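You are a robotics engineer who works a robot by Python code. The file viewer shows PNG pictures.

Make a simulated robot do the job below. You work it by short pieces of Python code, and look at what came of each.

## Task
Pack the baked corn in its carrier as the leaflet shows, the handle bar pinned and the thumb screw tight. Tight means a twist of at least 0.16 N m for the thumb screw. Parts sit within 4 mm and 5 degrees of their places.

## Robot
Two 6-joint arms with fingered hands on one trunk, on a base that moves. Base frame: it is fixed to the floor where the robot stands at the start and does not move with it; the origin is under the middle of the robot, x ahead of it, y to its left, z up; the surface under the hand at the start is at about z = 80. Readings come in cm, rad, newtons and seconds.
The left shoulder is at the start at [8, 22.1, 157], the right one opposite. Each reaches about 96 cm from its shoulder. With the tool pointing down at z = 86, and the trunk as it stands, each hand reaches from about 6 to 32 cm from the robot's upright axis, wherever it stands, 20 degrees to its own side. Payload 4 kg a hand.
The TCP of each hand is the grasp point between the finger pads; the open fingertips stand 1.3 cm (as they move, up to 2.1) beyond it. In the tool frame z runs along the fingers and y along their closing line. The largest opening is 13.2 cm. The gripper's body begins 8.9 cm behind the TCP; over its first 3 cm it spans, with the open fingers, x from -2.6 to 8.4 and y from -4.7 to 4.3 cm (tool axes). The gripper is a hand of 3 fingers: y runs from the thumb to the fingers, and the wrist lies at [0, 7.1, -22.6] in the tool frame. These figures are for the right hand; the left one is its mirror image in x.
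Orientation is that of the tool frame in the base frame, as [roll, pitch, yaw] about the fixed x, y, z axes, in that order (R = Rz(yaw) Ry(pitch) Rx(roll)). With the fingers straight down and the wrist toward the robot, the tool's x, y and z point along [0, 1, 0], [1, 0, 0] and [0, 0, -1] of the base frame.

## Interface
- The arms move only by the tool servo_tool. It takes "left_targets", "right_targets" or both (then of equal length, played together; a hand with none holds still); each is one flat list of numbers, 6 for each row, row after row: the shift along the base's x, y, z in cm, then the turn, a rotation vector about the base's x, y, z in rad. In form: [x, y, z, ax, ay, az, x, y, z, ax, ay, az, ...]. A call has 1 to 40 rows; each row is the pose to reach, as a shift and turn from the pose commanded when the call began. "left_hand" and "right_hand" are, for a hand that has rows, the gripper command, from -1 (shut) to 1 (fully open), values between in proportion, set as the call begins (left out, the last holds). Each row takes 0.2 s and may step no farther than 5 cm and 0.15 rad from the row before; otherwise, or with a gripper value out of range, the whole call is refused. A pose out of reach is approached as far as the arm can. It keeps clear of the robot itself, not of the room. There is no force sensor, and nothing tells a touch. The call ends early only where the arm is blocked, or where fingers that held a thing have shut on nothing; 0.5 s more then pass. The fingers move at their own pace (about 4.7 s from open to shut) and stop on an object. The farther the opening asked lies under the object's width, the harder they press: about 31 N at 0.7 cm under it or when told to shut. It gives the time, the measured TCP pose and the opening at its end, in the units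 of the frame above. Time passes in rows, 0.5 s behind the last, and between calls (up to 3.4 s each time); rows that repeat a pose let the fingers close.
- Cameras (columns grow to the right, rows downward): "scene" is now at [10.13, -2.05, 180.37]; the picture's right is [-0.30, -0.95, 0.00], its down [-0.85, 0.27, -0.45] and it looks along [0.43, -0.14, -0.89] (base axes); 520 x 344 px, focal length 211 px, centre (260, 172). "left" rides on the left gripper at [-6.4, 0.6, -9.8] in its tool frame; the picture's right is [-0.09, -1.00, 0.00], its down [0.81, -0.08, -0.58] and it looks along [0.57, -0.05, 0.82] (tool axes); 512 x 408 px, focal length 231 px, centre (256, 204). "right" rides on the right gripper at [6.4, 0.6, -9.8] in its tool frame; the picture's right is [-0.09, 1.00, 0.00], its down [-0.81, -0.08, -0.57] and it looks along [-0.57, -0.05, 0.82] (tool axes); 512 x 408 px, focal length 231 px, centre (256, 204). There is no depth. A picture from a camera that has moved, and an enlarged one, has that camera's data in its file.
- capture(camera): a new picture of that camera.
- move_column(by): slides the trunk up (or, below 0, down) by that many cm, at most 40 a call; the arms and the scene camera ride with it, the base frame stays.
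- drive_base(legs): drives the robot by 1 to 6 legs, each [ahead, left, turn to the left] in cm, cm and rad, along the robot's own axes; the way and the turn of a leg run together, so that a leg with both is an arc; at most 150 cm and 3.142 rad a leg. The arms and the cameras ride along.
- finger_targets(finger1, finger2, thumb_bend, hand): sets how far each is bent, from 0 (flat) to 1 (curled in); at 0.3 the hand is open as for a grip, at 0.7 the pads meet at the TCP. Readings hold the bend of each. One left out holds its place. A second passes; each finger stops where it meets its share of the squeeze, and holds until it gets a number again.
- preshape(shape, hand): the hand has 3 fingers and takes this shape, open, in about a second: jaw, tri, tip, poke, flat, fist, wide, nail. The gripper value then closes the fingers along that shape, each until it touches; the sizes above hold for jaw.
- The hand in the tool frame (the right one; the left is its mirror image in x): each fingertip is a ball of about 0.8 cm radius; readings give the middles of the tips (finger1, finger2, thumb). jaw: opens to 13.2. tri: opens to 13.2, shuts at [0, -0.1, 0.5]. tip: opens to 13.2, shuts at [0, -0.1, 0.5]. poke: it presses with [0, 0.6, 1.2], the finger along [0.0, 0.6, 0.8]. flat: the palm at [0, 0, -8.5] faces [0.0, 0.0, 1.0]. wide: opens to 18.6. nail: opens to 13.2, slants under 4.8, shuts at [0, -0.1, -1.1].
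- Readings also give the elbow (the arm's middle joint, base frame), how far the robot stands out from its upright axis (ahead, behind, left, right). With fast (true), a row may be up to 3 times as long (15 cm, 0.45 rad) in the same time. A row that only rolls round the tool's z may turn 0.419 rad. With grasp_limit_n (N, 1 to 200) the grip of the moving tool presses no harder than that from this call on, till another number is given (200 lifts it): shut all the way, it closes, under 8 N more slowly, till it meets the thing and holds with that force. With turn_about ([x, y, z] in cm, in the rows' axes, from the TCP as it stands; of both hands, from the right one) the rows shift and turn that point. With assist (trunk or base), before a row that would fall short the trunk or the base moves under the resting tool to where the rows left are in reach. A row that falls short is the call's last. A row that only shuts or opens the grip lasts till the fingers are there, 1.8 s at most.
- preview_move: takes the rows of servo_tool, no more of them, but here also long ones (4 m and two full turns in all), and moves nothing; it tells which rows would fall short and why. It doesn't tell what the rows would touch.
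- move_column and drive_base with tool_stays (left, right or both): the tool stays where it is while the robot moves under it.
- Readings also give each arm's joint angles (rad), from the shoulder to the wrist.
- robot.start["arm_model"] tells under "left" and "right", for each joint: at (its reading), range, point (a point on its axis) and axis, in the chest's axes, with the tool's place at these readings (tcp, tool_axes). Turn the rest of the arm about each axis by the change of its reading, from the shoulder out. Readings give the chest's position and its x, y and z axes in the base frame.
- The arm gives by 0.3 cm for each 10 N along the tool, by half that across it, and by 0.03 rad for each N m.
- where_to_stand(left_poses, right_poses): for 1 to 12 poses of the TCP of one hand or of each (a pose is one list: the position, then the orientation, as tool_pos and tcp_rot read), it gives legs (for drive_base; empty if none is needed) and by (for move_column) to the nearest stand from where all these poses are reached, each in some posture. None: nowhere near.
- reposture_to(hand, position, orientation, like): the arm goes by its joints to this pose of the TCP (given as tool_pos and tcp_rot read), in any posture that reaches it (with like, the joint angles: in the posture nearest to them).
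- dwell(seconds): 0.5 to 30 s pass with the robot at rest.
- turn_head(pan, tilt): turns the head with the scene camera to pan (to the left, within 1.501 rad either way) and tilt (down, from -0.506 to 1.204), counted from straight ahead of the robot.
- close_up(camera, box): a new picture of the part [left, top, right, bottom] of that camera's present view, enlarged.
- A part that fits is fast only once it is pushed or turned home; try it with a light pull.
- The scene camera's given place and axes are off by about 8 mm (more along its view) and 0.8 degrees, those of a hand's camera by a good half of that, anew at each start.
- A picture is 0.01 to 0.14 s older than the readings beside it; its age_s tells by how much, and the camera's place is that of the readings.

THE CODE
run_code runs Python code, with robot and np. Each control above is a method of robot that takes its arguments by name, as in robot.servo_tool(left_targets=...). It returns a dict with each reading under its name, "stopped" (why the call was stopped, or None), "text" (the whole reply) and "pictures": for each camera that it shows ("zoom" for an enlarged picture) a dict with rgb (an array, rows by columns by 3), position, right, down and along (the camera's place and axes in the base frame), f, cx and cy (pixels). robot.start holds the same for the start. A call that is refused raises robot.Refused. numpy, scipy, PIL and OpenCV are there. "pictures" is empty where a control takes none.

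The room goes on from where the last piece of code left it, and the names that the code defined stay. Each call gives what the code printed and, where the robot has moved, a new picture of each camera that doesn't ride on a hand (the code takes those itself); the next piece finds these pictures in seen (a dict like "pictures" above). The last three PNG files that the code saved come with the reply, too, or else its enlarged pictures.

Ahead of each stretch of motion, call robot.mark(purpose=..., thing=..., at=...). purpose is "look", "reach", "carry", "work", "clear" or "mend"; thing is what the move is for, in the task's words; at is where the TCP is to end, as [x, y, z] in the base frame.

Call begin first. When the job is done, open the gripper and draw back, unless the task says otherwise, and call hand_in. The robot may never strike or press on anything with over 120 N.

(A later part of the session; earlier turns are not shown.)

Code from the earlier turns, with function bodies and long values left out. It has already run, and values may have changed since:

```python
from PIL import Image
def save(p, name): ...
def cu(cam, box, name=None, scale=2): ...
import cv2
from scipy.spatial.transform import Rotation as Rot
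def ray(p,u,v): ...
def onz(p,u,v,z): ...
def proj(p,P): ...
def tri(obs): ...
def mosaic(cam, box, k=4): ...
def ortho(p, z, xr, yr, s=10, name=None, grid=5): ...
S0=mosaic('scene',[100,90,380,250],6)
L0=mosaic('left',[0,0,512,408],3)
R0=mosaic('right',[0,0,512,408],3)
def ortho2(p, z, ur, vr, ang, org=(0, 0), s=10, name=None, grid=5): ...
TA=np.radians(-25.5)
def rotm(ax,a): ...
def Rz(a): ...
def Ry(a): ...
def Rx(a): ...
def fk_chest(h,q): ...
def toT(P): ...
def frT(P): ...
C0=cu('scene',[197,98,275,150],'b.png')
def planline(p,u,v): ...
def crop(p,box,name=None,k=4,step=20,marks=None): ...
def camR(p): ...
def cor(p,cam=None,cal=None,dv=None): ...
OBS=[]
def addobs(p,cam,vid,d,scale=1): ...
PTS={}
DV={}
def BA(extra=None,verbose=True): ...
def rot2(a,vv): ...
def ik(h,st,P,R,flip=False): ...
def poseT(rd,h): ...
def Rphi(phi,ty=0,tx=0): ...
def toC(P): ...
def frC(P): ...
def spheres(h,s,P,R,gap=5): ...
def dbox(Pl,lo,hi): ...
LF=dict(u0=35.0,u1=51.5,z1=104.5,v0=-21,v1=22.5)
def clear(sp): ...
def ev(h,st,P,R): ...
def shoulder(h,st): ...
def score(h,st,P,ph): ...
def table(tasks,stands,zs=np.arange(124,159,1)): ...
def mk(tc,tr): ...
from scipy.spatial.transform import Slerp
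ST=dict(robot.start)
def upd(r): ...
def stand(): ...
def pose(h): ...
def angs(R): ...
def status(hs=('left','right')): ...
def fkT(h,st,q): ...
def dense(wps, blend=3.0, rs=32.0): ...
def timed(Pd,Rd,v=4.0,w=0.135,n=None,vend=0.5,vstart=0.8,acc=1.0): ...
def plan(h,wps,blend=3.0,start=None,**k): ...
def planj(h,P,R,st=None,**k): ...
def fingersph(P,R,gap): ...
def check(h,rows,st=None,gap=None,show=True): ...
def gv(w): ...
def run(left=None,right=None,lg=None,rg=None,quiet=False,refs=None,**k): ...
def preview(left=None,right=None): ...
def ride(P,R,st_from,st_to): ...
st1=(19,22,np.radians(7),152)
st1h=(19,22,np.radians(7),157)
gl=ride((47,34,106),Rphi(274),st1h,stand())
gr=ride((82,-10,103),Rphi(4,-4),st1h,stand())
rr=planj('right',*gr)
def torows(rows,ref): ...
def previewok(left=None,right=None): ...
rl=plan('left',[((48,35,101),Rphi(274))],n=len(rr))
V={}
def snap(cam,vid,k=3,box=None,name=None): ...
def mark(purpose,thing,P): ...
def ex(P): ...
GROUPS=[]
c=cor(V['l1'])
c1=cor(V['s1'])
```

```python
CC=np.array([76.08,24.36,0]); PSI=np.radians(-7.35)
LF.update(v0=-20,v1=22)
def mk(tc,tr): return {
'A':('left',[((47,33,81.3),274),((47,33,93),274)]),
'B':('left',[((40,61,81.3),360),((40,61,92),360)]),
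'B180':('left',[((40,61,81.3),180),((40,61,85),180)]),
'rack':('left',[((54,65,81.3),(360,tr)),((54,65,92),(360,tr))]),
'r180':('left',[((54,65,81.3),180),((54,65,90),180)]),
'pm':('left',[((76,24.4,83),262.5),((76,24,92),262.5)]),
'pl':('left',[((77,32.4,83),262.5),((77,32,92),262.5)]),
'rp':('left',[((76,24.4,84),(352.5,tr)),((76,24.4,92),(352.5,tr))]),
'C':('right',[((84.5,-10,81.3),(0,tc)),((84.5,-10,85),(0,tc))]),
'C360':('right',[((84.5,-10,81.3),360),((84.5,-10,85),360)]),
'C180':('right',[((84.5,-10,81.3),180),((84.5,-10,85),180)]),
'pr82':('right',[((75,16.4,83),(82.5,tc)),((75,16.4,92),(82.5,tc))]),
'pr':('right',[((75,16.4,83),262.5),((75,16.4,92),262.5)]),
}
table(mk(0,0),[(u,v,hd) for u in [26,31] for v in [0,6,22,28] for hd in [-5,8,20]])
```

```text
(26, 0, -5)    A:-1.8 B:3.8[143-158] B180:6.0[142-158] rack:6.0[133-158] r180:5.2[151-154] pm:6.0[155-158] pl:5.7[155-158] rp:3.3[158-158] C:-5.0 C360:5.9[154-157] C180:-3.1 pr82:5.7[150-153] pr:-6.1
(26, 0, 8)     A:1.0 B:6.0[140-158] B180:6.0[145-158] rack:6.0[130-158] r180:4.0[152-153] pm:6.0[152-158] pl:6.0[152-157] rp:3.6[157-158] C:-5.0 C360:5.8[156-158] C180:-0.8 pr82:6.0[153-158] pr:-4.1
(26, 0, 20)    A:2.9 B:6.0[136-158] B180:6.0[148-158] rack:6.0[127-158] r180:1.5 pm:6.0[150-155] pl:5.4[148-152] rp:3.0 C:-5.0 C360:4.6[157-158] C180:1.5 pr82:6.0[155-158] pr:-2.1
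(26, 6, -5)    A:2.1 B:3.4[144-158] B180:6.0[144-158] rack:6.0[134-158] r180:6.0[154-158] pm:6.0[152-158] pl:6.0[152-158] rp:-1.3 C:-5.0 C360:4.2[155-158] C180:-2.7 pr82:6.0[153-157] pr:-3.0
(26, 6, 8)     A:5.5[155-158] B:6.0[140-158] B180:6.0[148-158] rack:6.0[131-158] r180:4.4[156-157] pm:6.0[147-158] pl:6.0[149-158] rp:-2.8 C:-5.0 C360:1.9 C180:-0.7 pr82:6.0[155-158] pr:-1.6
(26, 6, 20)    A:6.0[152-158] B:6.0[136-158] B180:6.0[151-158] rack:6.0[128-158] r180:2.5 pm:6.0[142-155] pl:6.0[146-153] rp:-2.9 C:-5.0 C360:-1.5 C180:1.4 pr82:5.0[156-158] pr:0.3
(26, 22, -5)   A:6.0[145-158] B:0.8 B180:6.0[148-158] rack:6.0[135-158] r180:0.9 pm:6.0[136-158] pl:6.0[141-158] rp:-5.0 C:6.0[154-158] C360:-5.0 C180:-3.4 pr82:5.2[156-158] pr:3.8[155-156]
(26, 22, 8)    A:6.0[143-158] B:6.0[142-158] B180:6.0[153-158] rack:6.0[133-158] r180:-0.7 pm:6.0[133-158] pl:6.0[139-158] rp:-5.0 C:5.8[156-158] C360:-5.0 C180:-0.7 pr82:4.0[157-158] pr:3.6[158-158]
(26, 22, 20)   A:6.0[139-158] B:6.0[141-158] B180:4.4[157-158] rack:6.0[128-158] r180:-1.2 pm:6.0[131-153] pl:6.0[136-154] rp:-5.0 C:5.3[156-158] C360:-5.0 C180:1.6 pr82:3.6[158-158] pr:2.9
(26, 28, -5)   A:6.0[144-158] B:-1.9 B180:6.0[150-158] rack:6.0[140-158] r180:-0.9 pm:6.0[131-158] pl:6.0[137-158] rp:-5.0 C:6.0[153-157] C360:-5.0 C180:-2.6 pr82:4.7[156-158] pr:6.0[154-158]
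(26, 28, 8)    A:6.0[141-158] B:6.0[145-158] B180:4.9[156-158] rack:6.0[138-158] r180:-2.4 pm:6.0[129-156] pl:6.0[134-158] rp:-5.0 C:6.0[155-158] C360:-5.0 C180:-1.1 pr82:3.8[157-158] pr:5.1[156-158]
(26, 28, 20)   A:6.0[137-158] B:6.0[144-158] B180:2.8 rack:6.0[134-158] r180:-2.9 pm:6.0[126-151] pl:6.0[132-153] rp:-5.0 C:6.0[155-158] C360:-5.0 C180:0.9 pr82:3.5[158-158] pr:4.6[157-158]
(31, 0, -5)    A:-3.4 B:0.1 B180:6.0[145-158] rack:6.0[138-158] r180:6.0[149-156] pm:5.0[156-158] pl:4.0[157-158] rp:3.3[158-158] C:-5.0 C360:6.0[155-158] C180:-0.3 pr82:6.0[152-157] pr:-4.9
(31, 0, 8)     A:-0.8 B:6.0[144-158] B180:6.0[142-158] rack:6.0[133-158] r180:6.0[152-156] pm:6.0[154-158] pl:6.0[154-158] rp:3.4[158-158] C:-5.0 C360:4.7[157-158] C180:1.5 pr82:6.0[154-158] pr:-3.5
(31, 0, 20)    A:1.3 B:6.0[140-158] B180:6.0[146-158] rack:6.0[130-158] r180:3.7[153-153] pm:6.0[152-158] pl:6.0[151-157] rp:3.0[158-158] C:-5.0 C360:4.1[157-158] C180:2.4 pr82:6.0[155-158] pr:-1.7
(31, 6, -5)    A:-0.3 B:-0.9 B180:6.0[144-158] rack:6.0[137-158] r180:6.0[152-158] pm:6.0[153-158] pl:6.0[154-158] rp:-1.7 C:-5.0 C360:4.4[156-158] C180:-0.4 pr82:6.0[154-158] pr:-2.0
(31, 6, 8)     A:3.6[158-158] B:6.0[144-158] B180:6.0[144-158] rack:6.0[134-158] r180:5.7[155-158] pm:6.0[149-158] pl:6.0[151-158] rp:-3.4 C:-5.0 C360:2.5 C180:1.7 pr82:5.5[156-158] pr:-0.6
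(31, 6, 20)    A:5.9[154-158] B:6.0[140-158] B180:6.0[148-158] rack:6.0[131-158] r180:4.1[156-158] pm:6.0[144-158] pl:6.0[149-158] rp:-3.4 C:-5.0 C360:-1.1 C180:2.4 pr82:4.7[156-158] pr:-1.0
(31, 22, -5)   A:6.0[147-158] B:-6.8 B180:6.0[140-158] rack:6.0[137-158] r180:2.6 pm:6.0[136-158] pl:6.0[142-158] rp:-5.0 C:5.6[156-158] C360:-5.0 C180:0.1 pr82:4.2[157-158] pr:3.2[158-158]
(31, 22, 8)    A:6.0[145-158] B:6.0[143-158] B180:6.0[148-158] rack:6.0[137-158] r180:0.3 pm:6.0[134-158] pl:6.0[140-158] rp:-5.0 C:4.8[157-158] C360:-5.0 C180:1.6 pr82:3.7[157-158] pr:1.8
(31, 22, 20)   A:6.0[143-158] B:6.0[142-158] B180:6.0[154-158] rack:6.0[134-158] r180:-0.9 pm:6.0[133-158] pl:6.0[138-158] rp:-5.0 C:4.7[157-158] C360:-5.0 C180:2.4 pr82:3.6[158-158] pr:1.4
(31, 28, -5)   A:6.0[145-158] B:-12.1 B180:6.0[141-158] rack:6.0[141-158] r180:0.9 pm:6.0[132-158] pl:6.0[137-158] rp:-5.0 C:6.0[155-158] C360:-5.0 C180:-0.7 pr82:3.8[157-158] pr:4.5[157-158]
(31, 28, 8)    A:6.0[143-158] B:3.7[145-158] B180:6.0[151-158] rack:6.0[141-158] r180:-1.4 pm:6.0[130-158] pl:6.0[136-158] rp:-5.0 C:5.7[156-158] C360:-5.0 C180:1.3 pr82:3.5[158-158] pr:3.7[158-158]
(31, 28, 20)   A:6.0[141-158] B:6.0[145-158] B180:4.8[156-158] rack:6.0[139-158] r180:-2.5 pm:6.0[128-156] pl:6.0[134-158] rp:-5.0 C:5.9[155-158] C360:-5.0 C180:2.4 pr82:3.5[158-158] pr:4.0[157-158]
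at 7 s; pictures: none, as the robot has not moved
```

```python
def leg_to(u,v,hd_deg):
    s=stand(); th=np.radians(hd_deg)-s[2]; D=(Rz(-s[2])@np.array([u-s[0],v-s[1],0]))[:2]
    if abs(th)>1e-4:
        Vm=np.array([[np.sin(th),-(1-np.cos(th))],[1-np.cos(th),np.sin(th)]])/th; D=np.linalg.solve(Vm,D)
    return [float(D[0]),float(D[1]),float(th)]
st1=(24,22,np.radians(4),157)
for x in np.linspace(0,1,4):
    s=tuple(np.array(stand())*(1-x)+np.array(st1)*x); check('left',[pose('left')],s); check('right',[ride(*pose('right'),stand(),s)],s)
lg_=leg_to(24,22,4); print(lg_)
mark('reach','stone',ride(*pose('right'),stand(),st1)[0])
r=upd(robot.drive_base(legs=[lg_],tool_stays='left')); print(r['text']); status()
snap('right','r2',name='a.png'); snap('scene','s2',5,[50,90,390,290],name='b.png')
```

```text
left 1 rows; margin 0.17 jump 0.00 zmin 99.8 {'wall': 42.3, 'leaf': 7.4, 'upr': 16.1} q_end [-0.08  0.4   0.    1.28  0.69 -1.84  1.41]
right 1 rows; margin 0.22 jump 0.00 zmin 101.5 {'wall': 22.5, 'leaf': 12.4, 'upr': 30.4} q_end [ 0.41  0.25  0.    1.54  0.3  -1.17  2.79]
left 1 rows; margin 0.12 jump 0.00 zmin 99.8 {'wall': 42.3, 'leaf': 7.4, 'upr': 16.1} q_end [-0.04  0.05  0.    1.75  0.72 -1.89  1.56]
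right 1 rows; margin 0.22 jump 0.00 zmin 101.5 {'wall': 16.5, 'leaf': 11.3, 'upr': 30.4} q_end [ 0.41  0.25  0.    1.54  0.3  -1.17  2.79]
left 1 rows; margin 0.21 jump 0.00 zmin 99.8 {'wall': 42.3, 'leaf': 7.4, 'upr': 16.1} q_end [-0.05 -0.28  0.    2.08  0.72 -1.8   1.66]
right 1 rows; margin 0.22 jump 0.00 zmin 101.4 {'wall': 11.3, 'leaf': 9.9, 'upr': 31.4} q_end [ 0.41  0.25  0.    1.54  0.3  -1.17  2.79]
left 1 rows; margin 0.29 jump 0.00 zmin 99.8 {'wall': 42.3, 'leaf': 7.4, 'upr': 16.1} q_end [-0.23 -0.59  0.    2.28  0.68 -1.52  1.82]
right 1 rows; margin 0.22 jump 0.00 zmin 101.4 {'wall': 7.2, 'leaf': 10.1, 'upr': 32.0} q_end [ 0.41  0.25  0.    1.54  0.3  -1.17  2.79]
[29.045999622263036, 15.338088552283851, -0.3752457891787809]
time_s: 14.2
left_tool_pos: [58.02, 10.73, 101.31]
left_tcp_rot: [-3.14, -0.008, 2.761]
left_opening: 7.49
left_shape: jaw
left_bend: [0.47, 0.47, 0.47]
left_fingertips: [[-1.23, 4.48, 0.48], [1.22, 4.54, 0.53], [0.09, -4.64, 0.41]]
left_joint angles: [-0.232, -0.581, 0.0, 2.269, 0.679, -1.518, 1.826]
left_elbow: [32.45, 37.07, 123.64]
right_tool_pos: [71.09, -48.88, 102.99]
right_tcp_rot: [3.138, 0.074, -2.0]
right_opening: 7.48
right_shape: jaw
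right_bend: [0.48, 0.48, 0.47]
right_fingertips: [[1.23, 4.52, 0.51], [-1.24, 4.53, 0.48], [0.03, -4.74, 0.47]]
right_joint angles: [0.405, 0.253, 0.0, 1.541, 0.304, -1.162, 2.786]
right_elbow: [39.61, -23.05, 121.85]
trunk travel left (down, up): [-82.3, 1.7]
robot x, y, heading: [30.91, 9.55, -0.377]
stands out: [66.3, 29.0, 32.1, 49.3]
chest position: [31.29, 9.34, 157.04]
chest axes: [[0.9297, -0.3683, -0.0016], [0.3683, 0.9297, 0.0006], [0.0013, -0.0012, 1.0]]
head pan, tilt: [-0.304, 1.103]
t 14.2 stopped None stand [ 23.72  21.87   3.89 157.04]
  left [ 47.75  34.66 101.31] [273.69   0.46   0.09] open 7.49 q [-0.232, -0.581, 0.0, 2.269, 0.679, -1.518, 1.826]
  right [ 85.21 -13.51 102.99] [ 0.91 -4.24 -0.21] open 7.48 q [0.405, 0.253, 0.0, 1.541, 0.304, -1.162, 2.786]
at 14 s; pictures: scene, a.png, b.png
```

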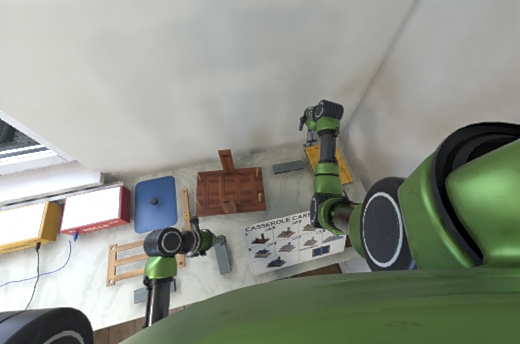

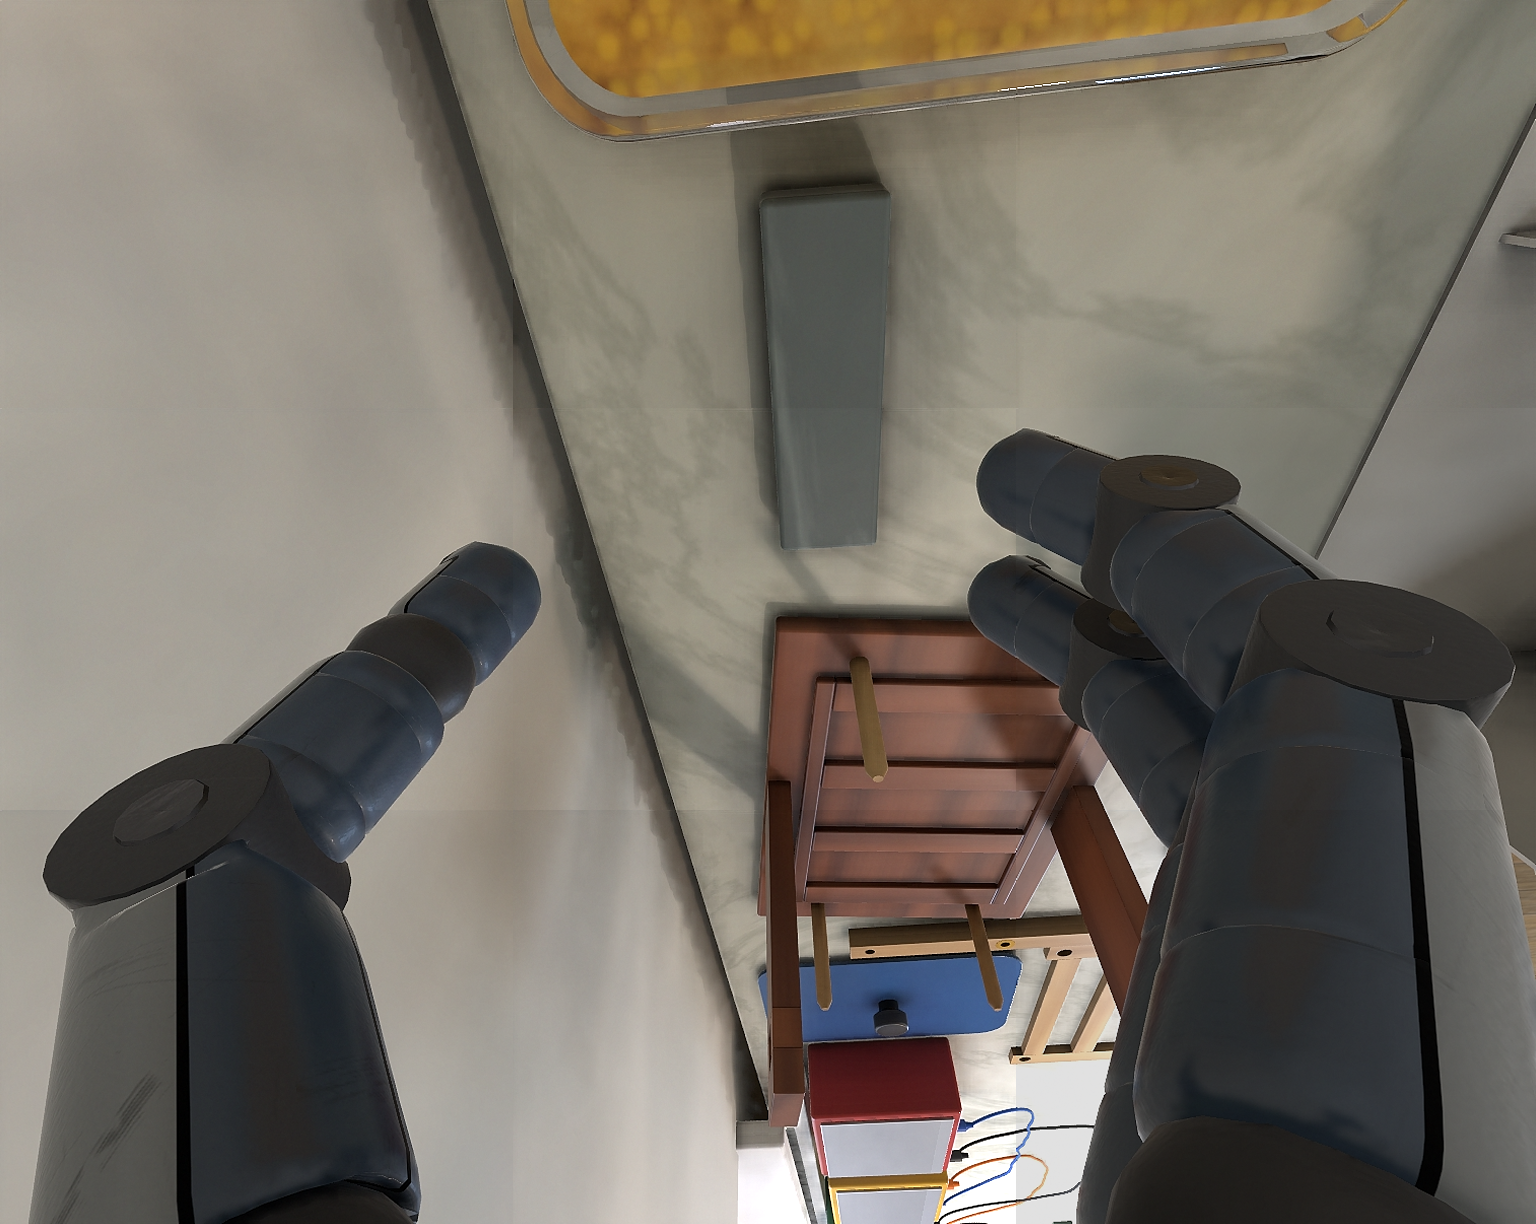

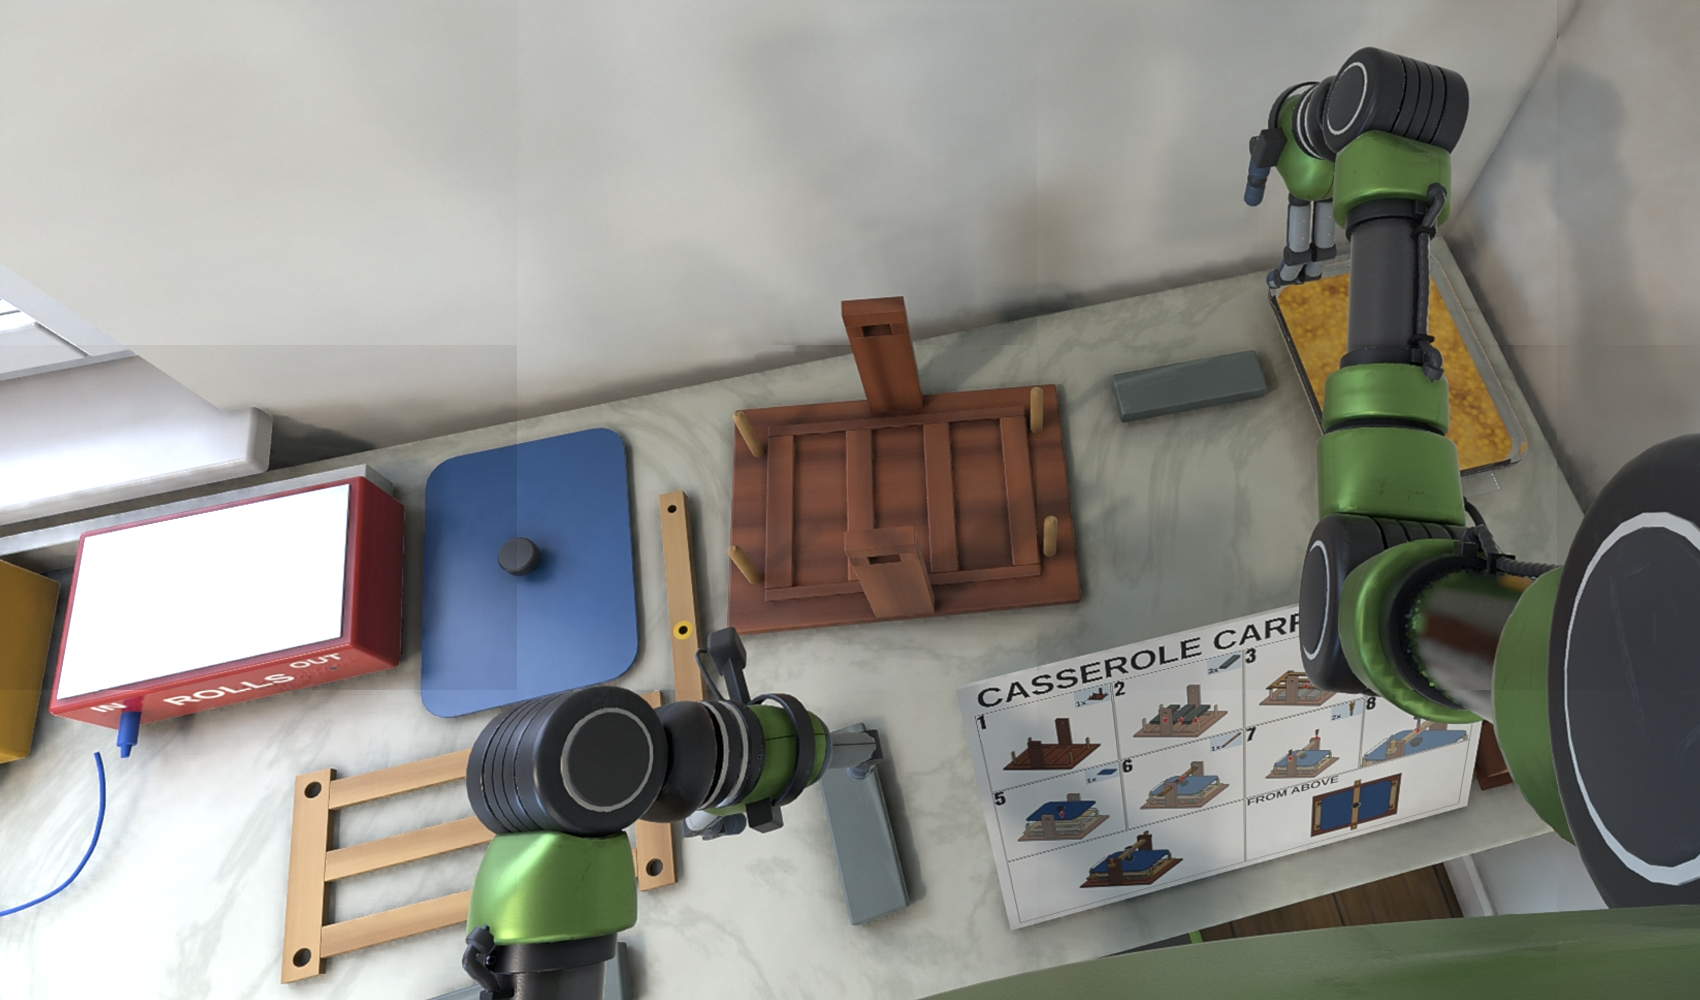

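```python
addobs(V['s2'],'scene','s2',dict(rFL=(313,790),rNL=(301.5,957),rNR=(654,867.5),bF=(672,509),bC=(683,630),dFL=(738,413),dNL=(733,549),dFR=(1036.5,391),dNR=(1051,519),baseNR=(1081,598),lfTL=(958,684),uFbl=(841,301),uFbr=(904,296),uNbl=(845,532),uNbr=(914,526)))
addobs(V['s1'],'scene','s1',dict(lfTL=(741,419)))
addobs(C0,'scene','s0',dict(uFbl=(504,56),uFbr=(640,85),uNbl=(299,502),uNbr=(451,538)),2)
addobs(V['r2'],'right','r2',dict(dFR=(878,778),dFL=(824.5,1008),dNL=(997,1009),bF=(870,952),bC=(1005,944),rFR=(1064,952),rFL=(1024,1059)))
OBS[:]=[o for o in OBS if not(o[2]=='rFL' and o[0]=='r1')]
GROUPS=[['uFbl','uFbr','uNbl','uNbr']]
BA(ex)
def cv(vid):
    p=V[vid]; return cor(p,dv=DV.get(vid))
def fitC():
    global CC,PSI
    d={n:toT(PTS[n]) for n in ['dNR','dFR','dNL','dFL']}
    CC=np.mean(list(d.values()),0); zt=CC[2]; CC[2]=0
    a=d['dNL']+d['dFL']-d['dNR']-d['dFR']; PSI=np.arctan2(a[1],a[0])-np.pi/2
    print('CC',CC,'psi',np.degrees(PSI),'tip z',zt,[toC(x)[:2] for x in d.values()])
fitC()
for n in ['uFbl','uFbr','uNbl','uNbr','baseNR','p3FR']: print(n,toC(toT(PTS[n])))
def orthoC(p,z,xr=(-15,15),yr=(-20,20),s=30,name=None,grid=2): return ortho2(p,z,xr,yr,TA+PSI,frT(CC),s,name,grid)
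snap('scene','s2c',7,[185,143,275,222]); DV['s2c']=DV['s2']
orthoC(cv('s2c'),82.2,name='a.png')
ortho2(cv('l1'),82.2,(36,58),(26,40),TA,s=40,name='b.png',grid=1)
ortho2(cv('r2'),82.2,(78,91),(-20,2),TA,s=45,name='c.png',grid=1)
```

```text
scene [ 0.326  0.242 -0.197] [ 0.519  0.528 -0.65 ] +- [0.305 0.226 0.34 ] [0.115 0.161 0.122]
left [-0.077  0.419  0.729] [-0.221  0.007  0.441] +- [0.141 0.19  0.147] [0.184 0.187 0.166]
right [0.246 0.105 0.398] [-0.032 -0.181  0.377] +- [0.069 0.134 0.192] [0.09  0.116 0.13 ]
     rFR [60.97 50.9  81.03] [0.12 0.11 0.21] s0:0.2 l0:0.1 r2:0.4
     rNR [47.36 50.71 81.03] [0.13 0.12 0.21] s0:0.5 l0:0.5 l1:0.5 r1:0.5 s1:0.1 s2:0.9
      bN [54.87 46.41 81.85] [0.12 0.1  0.21] s0:0.5 l0:0.3 r1:0.6 s1:0.2
      bC [67.55 46.6  81.85] [0.1  0.1  0.21] s0:0.2 l0:0.2 r1:0.5 s2:0.1 r2:0.3
   rcFRo [62.49 49.31 81.03] [0.12 0.11 0.21] s0:0.7 l0:0.4
   rcNRo [45.83 49.08 81.03] [0.13 0.12 0.21] s0:0.9 l0:0.8 l1:0.7
   rcNRi [45.76 52.05 81.03] [0.14 0.12 0.21] s0:0.9 l0:0.3 l1:0.8
   rcFRi [62.52 52.29 81.03] [0.13 0.12 0.22] s0:0.7 l0:0.5
    bcNL [52.99 47.52 81.85] [0.11 0.11 0.21] s0:0.6 l0:0.6 l1:0.7
    bcNR [53.05 45.23 81.85] [0.11 0.1  0.21] s0:0.6 l0:0.5 l1:0.4
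     rFL [60.63 79.7  81.03] [0.19 0.19 0.21] l0:0.2 s1:0.5 s2:0.3 r2:0.5
     rNL [47.03 79.52 81.03] [0.19 0.19 0.21] l0:0.4 r1:0.8 s1:0.5 s2:0.9
     dNR [67.56 10.96 90.03] [0.05 0.05 0.2 ] r0:0.4 s0:0.2 r1:0.8 s1:0.9 s2:0.6
     dFR [81.    9.25 90.02] [0.06 0.06 0.2 ] r0:0.3 s0:0.4 s1:0.3 s2:1.8 r2:1.0
    p3FR [82.52 12.7  82.24] [0.77 0.2  1.18] r0:0.4 s0:1.2
     dNL [71.26 39.48 90.03] [0.1 0.1 0.2] s0:1.1 r1:0.5 s1:0.4 s2:1.3 r2:0.4
     dFL [84.82 37.74 90.03] [0.1  0.11 0.2 ] s0:0.7 s1:0.6 s2:0.4 r2:0.8
      bF [80.18 46.75 81.85] [0.11 0.12 0.21] s0:0.2 r1:0.2 s1:0.4 s2:0.2 r2:0.4
   lugFR [ 94.09 -33.6   84.64] [0.16 0.27 0.28] r0:0.9 s0:0.9
    lfBL [54.87 21.94 80.47] [0.1  0.11 0.2 ] l1:0.1 r1:0.5
    lfBR [ 55.47 -19.6   80.47] [0.1  0.08 0.2 ] r1:0.7 r0:0.8
  baseNR [62.24  9.21 81.48] [0.06 0.06 0.22] r1:0.9 r0:0.6 s2:1.2
    lfTL [ 50.92  21.86 106.15] [0.16 0.12 0.38] s2:2.3 s1:3.6
    uFbl [ 88.2   25.62 100.49] [0.18 0.11 0.28] s2:0.4 s0:0.5
    uFbr [ 87.51  20.08 100.49] [0.17 0.11 0.28] s2:0.5 s0:0.7
    uNbl [ 66.25  28.43 100.49] [0.14 0.1  0.28] s2:0.3 s0:0.3
    uNbr [ 65.54  22.91 100.49] [0.13 0.09 0.28] s2:0.6 s0:0.7
CC [76.16  24.357  0.   ] psi -7.527828333710541 tip z 90.02844087351421 [array([ -6.775, -14.407]), array([  6.775, -14.347]), array([-6.836, 14.351]), array([ 6.836, 14.403])]
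uFbl [ 11.775   2.832 100.491]
uFbr [ 11.813  -2.748 100.493]
uNbl [-10.362   2.742 100.492]
uNbr [-10.341  -2.827 100.491]
baseNR [-11.815 -16.838  81.476]
p3FR [  7.837 -10.724  82.244]
at 14 s; pictures: a.png, b.png, c.png
```

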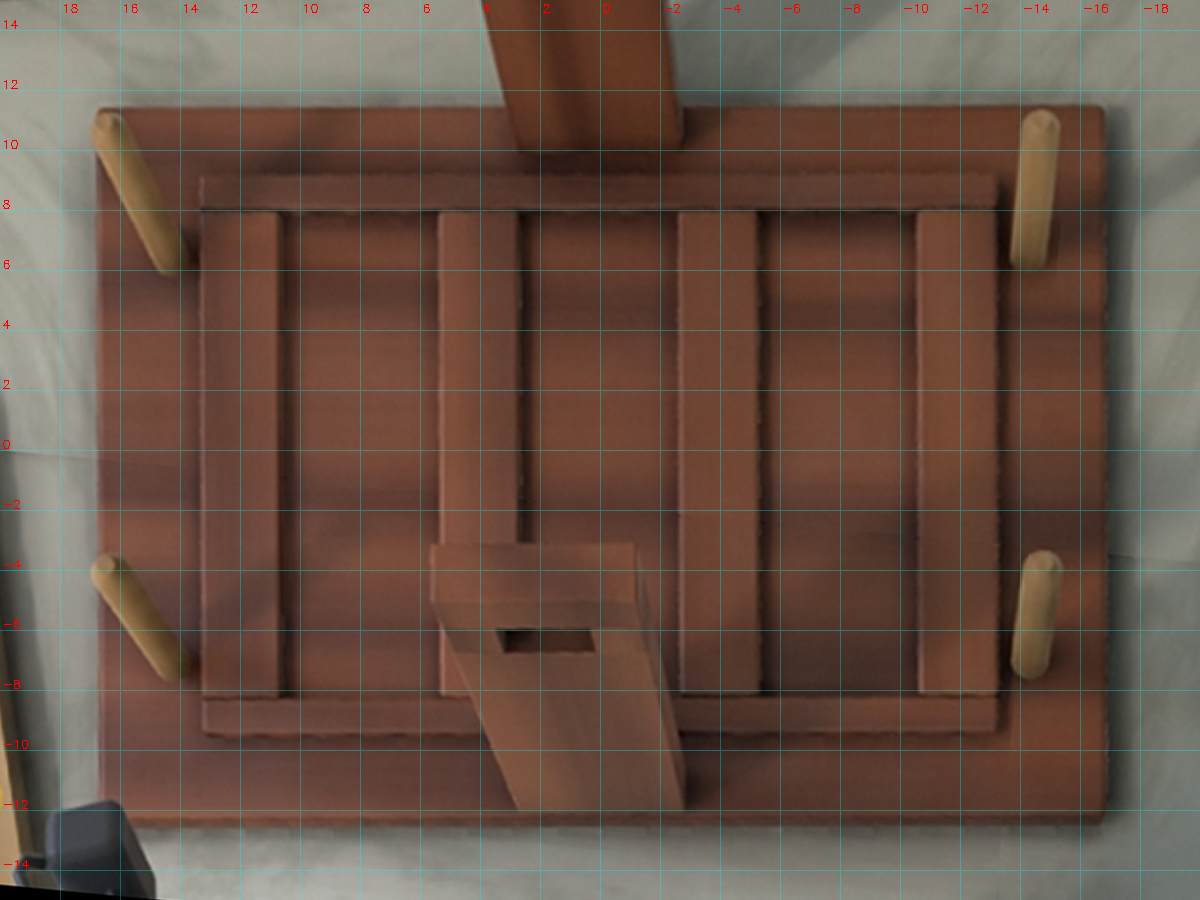

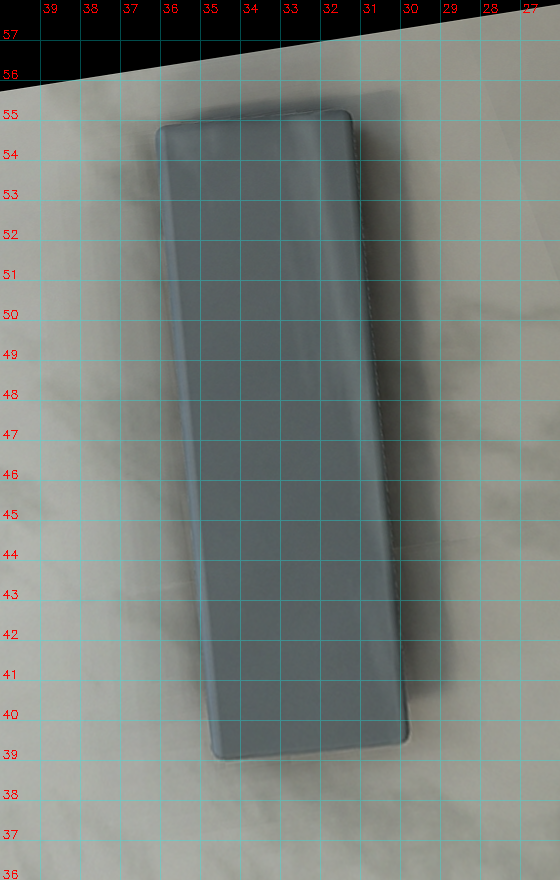

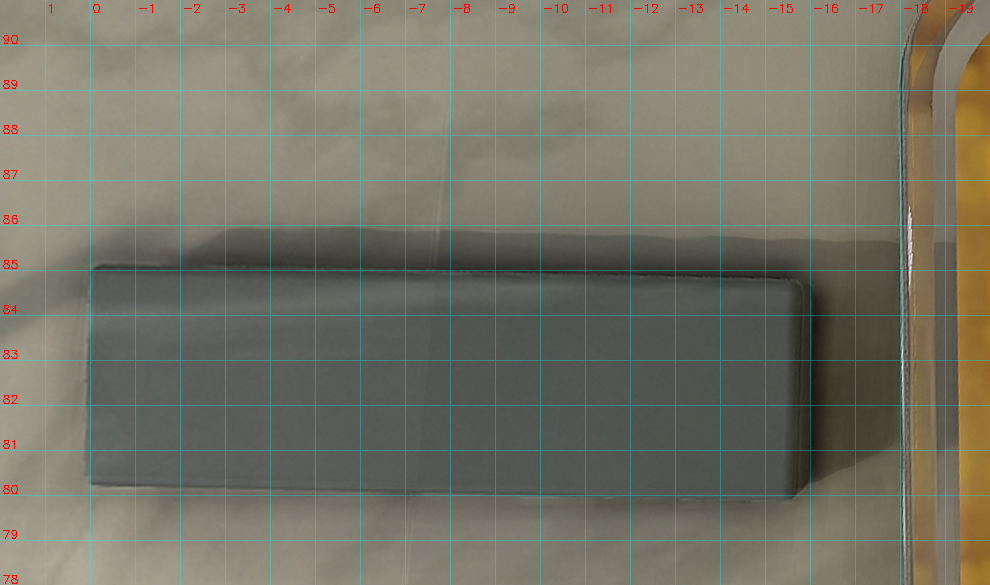

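```python
LF.update(u0=35.3,u1=51.5,z1=106.3,v0=-19.8,v1=22)
def clear(sp):
    P=sp[:,:3]; r=sp[:,3]; o={}
    o['wall']=min((WALL[0]-P[:,0]-r).min(),(P[:,1]-WALL[1]-r).min())
    d=np.array([LF['u1']-LF['u0'],LF['z1']-80]);L=np.linalg.norm(d);d/=L
    rel=P[:,[0,2]]-[LF['u0'],80]; Pl=np.c_[rel@d,P[:,1],rel@np.array([-d[1],d[0]])]
    o['leaf']=(dbox(Pl,np.array([0,LF['v0'],-.3]),np.array([L,LF['v1'],0]))-r).min()
    Pc=toC(P); Pc[:,0]=abs(Pc[:,0])
    o['upr']=(dbox(Pc,np.array([10.3,-2.8,80]),np.array([11.8,2.8,100.5]))-r).min()
    Pc[:,1]=abs(Pc[:,1])
    o['dow']=(dbox(Pc,np.array([6.8,14.38,80]),np.array([6.8,14.38,89.5]))-r-0.6).min()
    return o
WALL=[98.5,-46]
def boxlines(c,R,size):
    h=np.array(size)/2; L=[]
    for ax in range(3):
        o=[i for i in range(3) if i!=ax]
        for a in(-1,1):
            for b in(-1,1):
                p=np.zeros(3);p[o[0]]=a*h[o[0]];p[o[1]]=b*h[o[1]];q=p.copy();p[ax]=-h[ax];q[ax]=h[ax]
                L.append(np.array([np.array(c)+R@p,np.array(c)+R@q]))
    return L
def circ(c,r,R=np.eye(3),n=32):
    t=np.linspace(0,2*np.pi,n+1); return np.array(c)+np.c_[r*np.cos(t),r*np.sin(t),0*t]@R.T
def overlay(p,lines,name=None,box=None,size=900,pad=30,lines2=None,gain=1.0):
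    def pr(L):
        L=np.concatenate([np.linspace(L[i],L[i+1],8) for i in range(len(L)-1)]); W=frT(L)
        return proj(p,W[((W-p['position'])@p['along'])>0.5])
    uv=[pr(L) for L in lines]; uv2=[pr(L) for L in (lines2 or [])]
    H,Wd=p['rgb'].shape[:2]
    if box is None:
        a=np.concatenate(uv+uv2); box=[max(a[:,0].min()-pad,0),max(a[:,1].min()-pad,0),min(a[:,0].max()+pad,Wd),min(a[:,1].max()+pad,H)]
    l,t,r,b=[int(x) for x in box]; k=size/max(r-l,b-t)
    im=cv2.resize(np.asarray(p['rgb']).astype(np.uint8)[t:b,l:r],None,fx=k,fy=k,interpolation=cv2.INTER_CUBIC)
    im=np.clip(im*gain,0,255).astype(np.uint8); ov=im.copy()
    for us,col in [(uv,(0,255,0)),(uv2,(255,0,255))]:
        for u in us:
            if len(u)>1: cv2.polylines(ov,[np.round((np.clip((u-[l,t])*k,-1e4,1e4)-0.5)*16).astype(np.int32)],False,col,1,cv2.LINE_AA,4)
    im=cv2.addWeighted(im,.45,ov,.55,0)
    if name: Image.fromarray(im).save(name)
    return im
def sheet(ims,name,cols=None):
    cols=cols or len(ims); h=max(i.shape[0] for i in ims); rows=[]
    for j in range(0,len(ims),cols):
        hh=max(i.shape[0] for i in ims[j:j+cols]); rows.append(np.hstack([np.pad(i,((0,hh-i.shape[0]+4),(0,4),(0,0))) for i in ims[j:j+cols]]))
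    w=max(r.shape[1] for r in rows); Image.fromarray(np.vstack([np.pad(r,((0,0),(0,w-r.shape[1]),(0,0))) for r in rows])).save(name)
V['l0']=L0;V['r0']=R0;V['s0']=S0
ZT=80.1; SS=(15.75,4.9,2.1)
SA=(np.array([47.13,32.96,ZT+1.05]),5.2); SCc=(np.array([82.5,-7.85,ZT+1.05]),88.8)
bl=lambda S:boxlines(S[0],Rz(np.radians(S[1])),SS)
sheet([overlay(cv(v),bl(SA),size=600,pad=15) for v in ['l1','s1','r1']]+[overlay(cv(v),bl(SCc),size=600,pad=15) for v in ['r0','r1','s1']],'a.png',3)
sheet([ortho2(cv(v),82.2,(34,46),(50,72),TA,s=30,grid=1) for v in ['l0','l1','s1','s0']],'b.png',2)
table(mk(-3,0),[(23.7,21.9,3.9)],zs=np.array([157.]))
```

```text
(23.7, 21.9, 3.9) A:6.0[157-157] B:6.0[157-157] B180:5.8[157-157] rack:6.0[157-157] r180:-1.5 pm:6.0[157-157] pl:6.0[157-157] rp:-5.0 C:4.3[157-157] C360:-5.0 C180:-9.0 pr82:3.0[157-157] pr:4.2[157-157]
at 14 s; pictures: a.png, b.png
```

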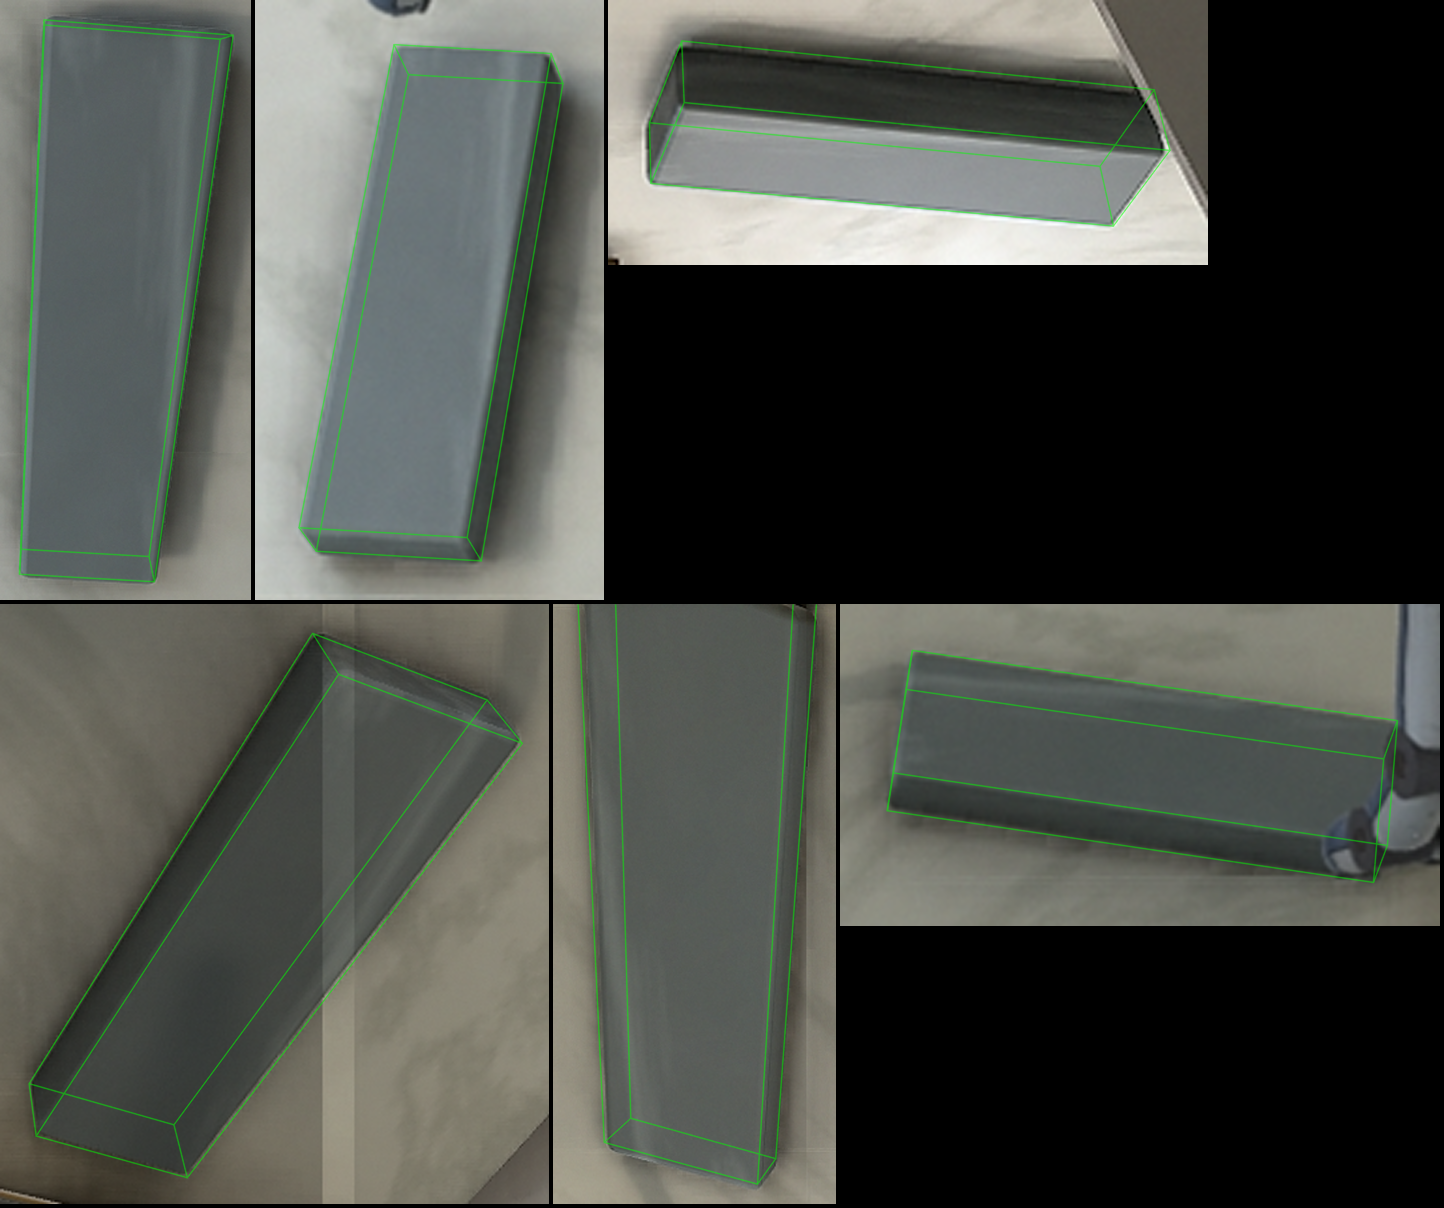

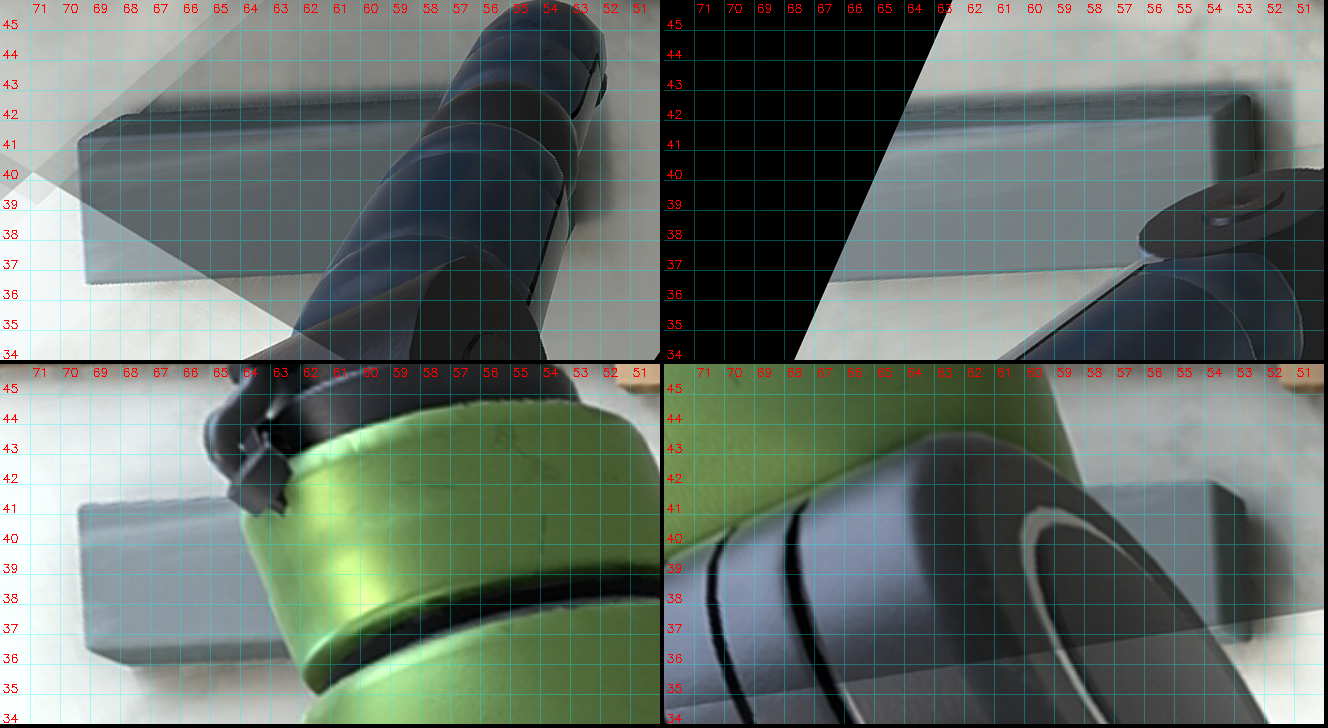

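```python
SB=(np.array([39.3,61.45,ZT+1.05]),93.0)
gA=(np.array([*SA[0][:2],82.0]),Rphi(270+SA[1])); gC=(np.array([*SCc[0][:2],82.0]),Rphi(SCc[1]-90,-3))
up=lambda g,dz:(g[0]+[0,0,dz],g[1])
rl=plan('left',[up(gA,7),up(gA,2.5)]); rr=plan('right',[up(gC,7),up(gC,2.5)])
check('left',rl+[gA]); check('right',rr+[gC])
if previewok(rl+[gA]*(1+len(rr)-len(rl)) if len(rr)>=len(rl) else rl+[gA], rr+[gC]*(1+max(0,len(rl)-len(rr)))):
    mark('reach','stones',gA[0])
    run(rl,rr)
    snap('left','l3',2); snap('right','r3',2)
    sheet([overlay(cv('l3'),bl(SA),box=[0,0,1024,816],size=800),overlay(cv('r3'),bl(SCc),box=[0,0,1024,816],size=800)],'a.png')
```

```text
left 10 rows; margin 0.32 jump 0.10 zmin 80.6 {'wall': 42.2, 'leaf': 5.8, 'upr': 10.5, 'dow': 16.0} q_end [-0.34 -0.46  0.    1.63  0.78 -1.03  1.56]
right 10 rows; margin 0.17 jump 0.14 zmin 80.5 {'wall': 7.6, 'leaf': 3.2, 'upr': 25.2, 'dow': 14.2} q_end [ 0.29  0.25  0.    0.92  0.35 -0.51  2.72]
['every row is in reach']
t 17.4 stopped None stand [ 23.63  21.8    3.89 157.02]
  left [47.08 33.05 84.31] [275.13  -0.11   0.03] open 7.49 q [-0.34, -0.494, 0.0, 1.716, 0.754, -1.072, 1.607]
  right [82.51 -7.71 84.36] [358.79  -2.86  -0.03] open 7.48 q [0.284, 0.204, 0.0, 1.058, 0.293, -0.595, 2.78]
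at 17 s; pictures: scene, a.png
```

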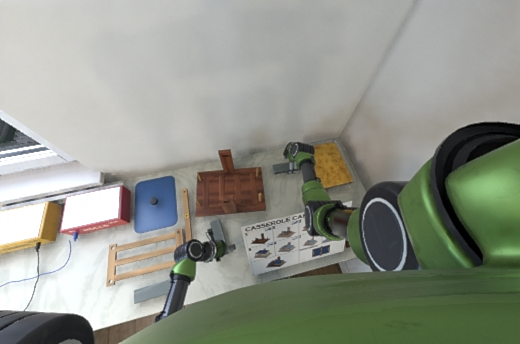

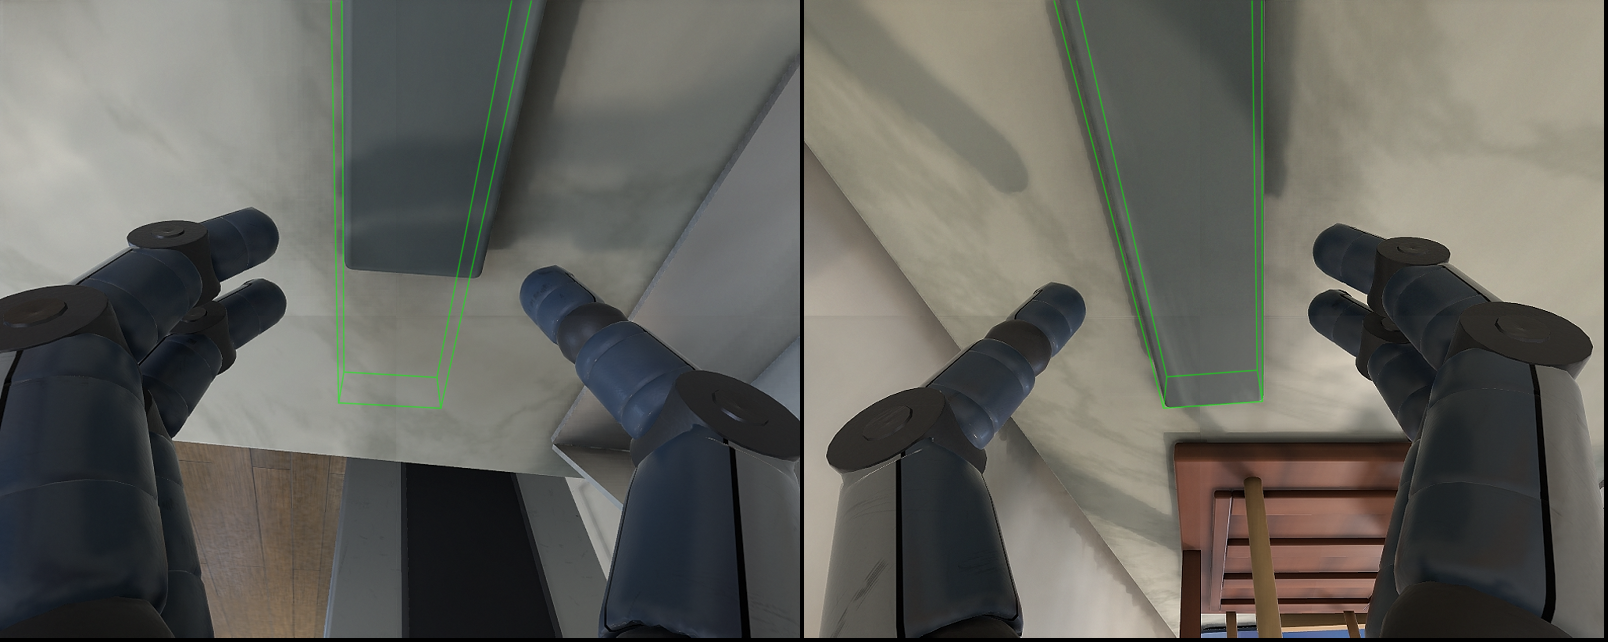

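```python
snap('scene','s3',5,[50,90,390,310])
sheet([ortho2(cv('s2'),82.2,(30,100),(-45,85),TA,s=10),ortho2(cv('s3'),82.2,(30,100),(-45,85),TA,s=10)],'a.png',1)
snap('left','l3',3)
sheet([ortho2(cv('l3'),82.2,(40,66),(25,41),TA,s=36,grid=1),ortho2(cv('s3'),82.2,(40,66),(25,41),TA,s=36,grid=1)],'b.png')
```

```text
at 17 s; pictures: a.png, b.png
```

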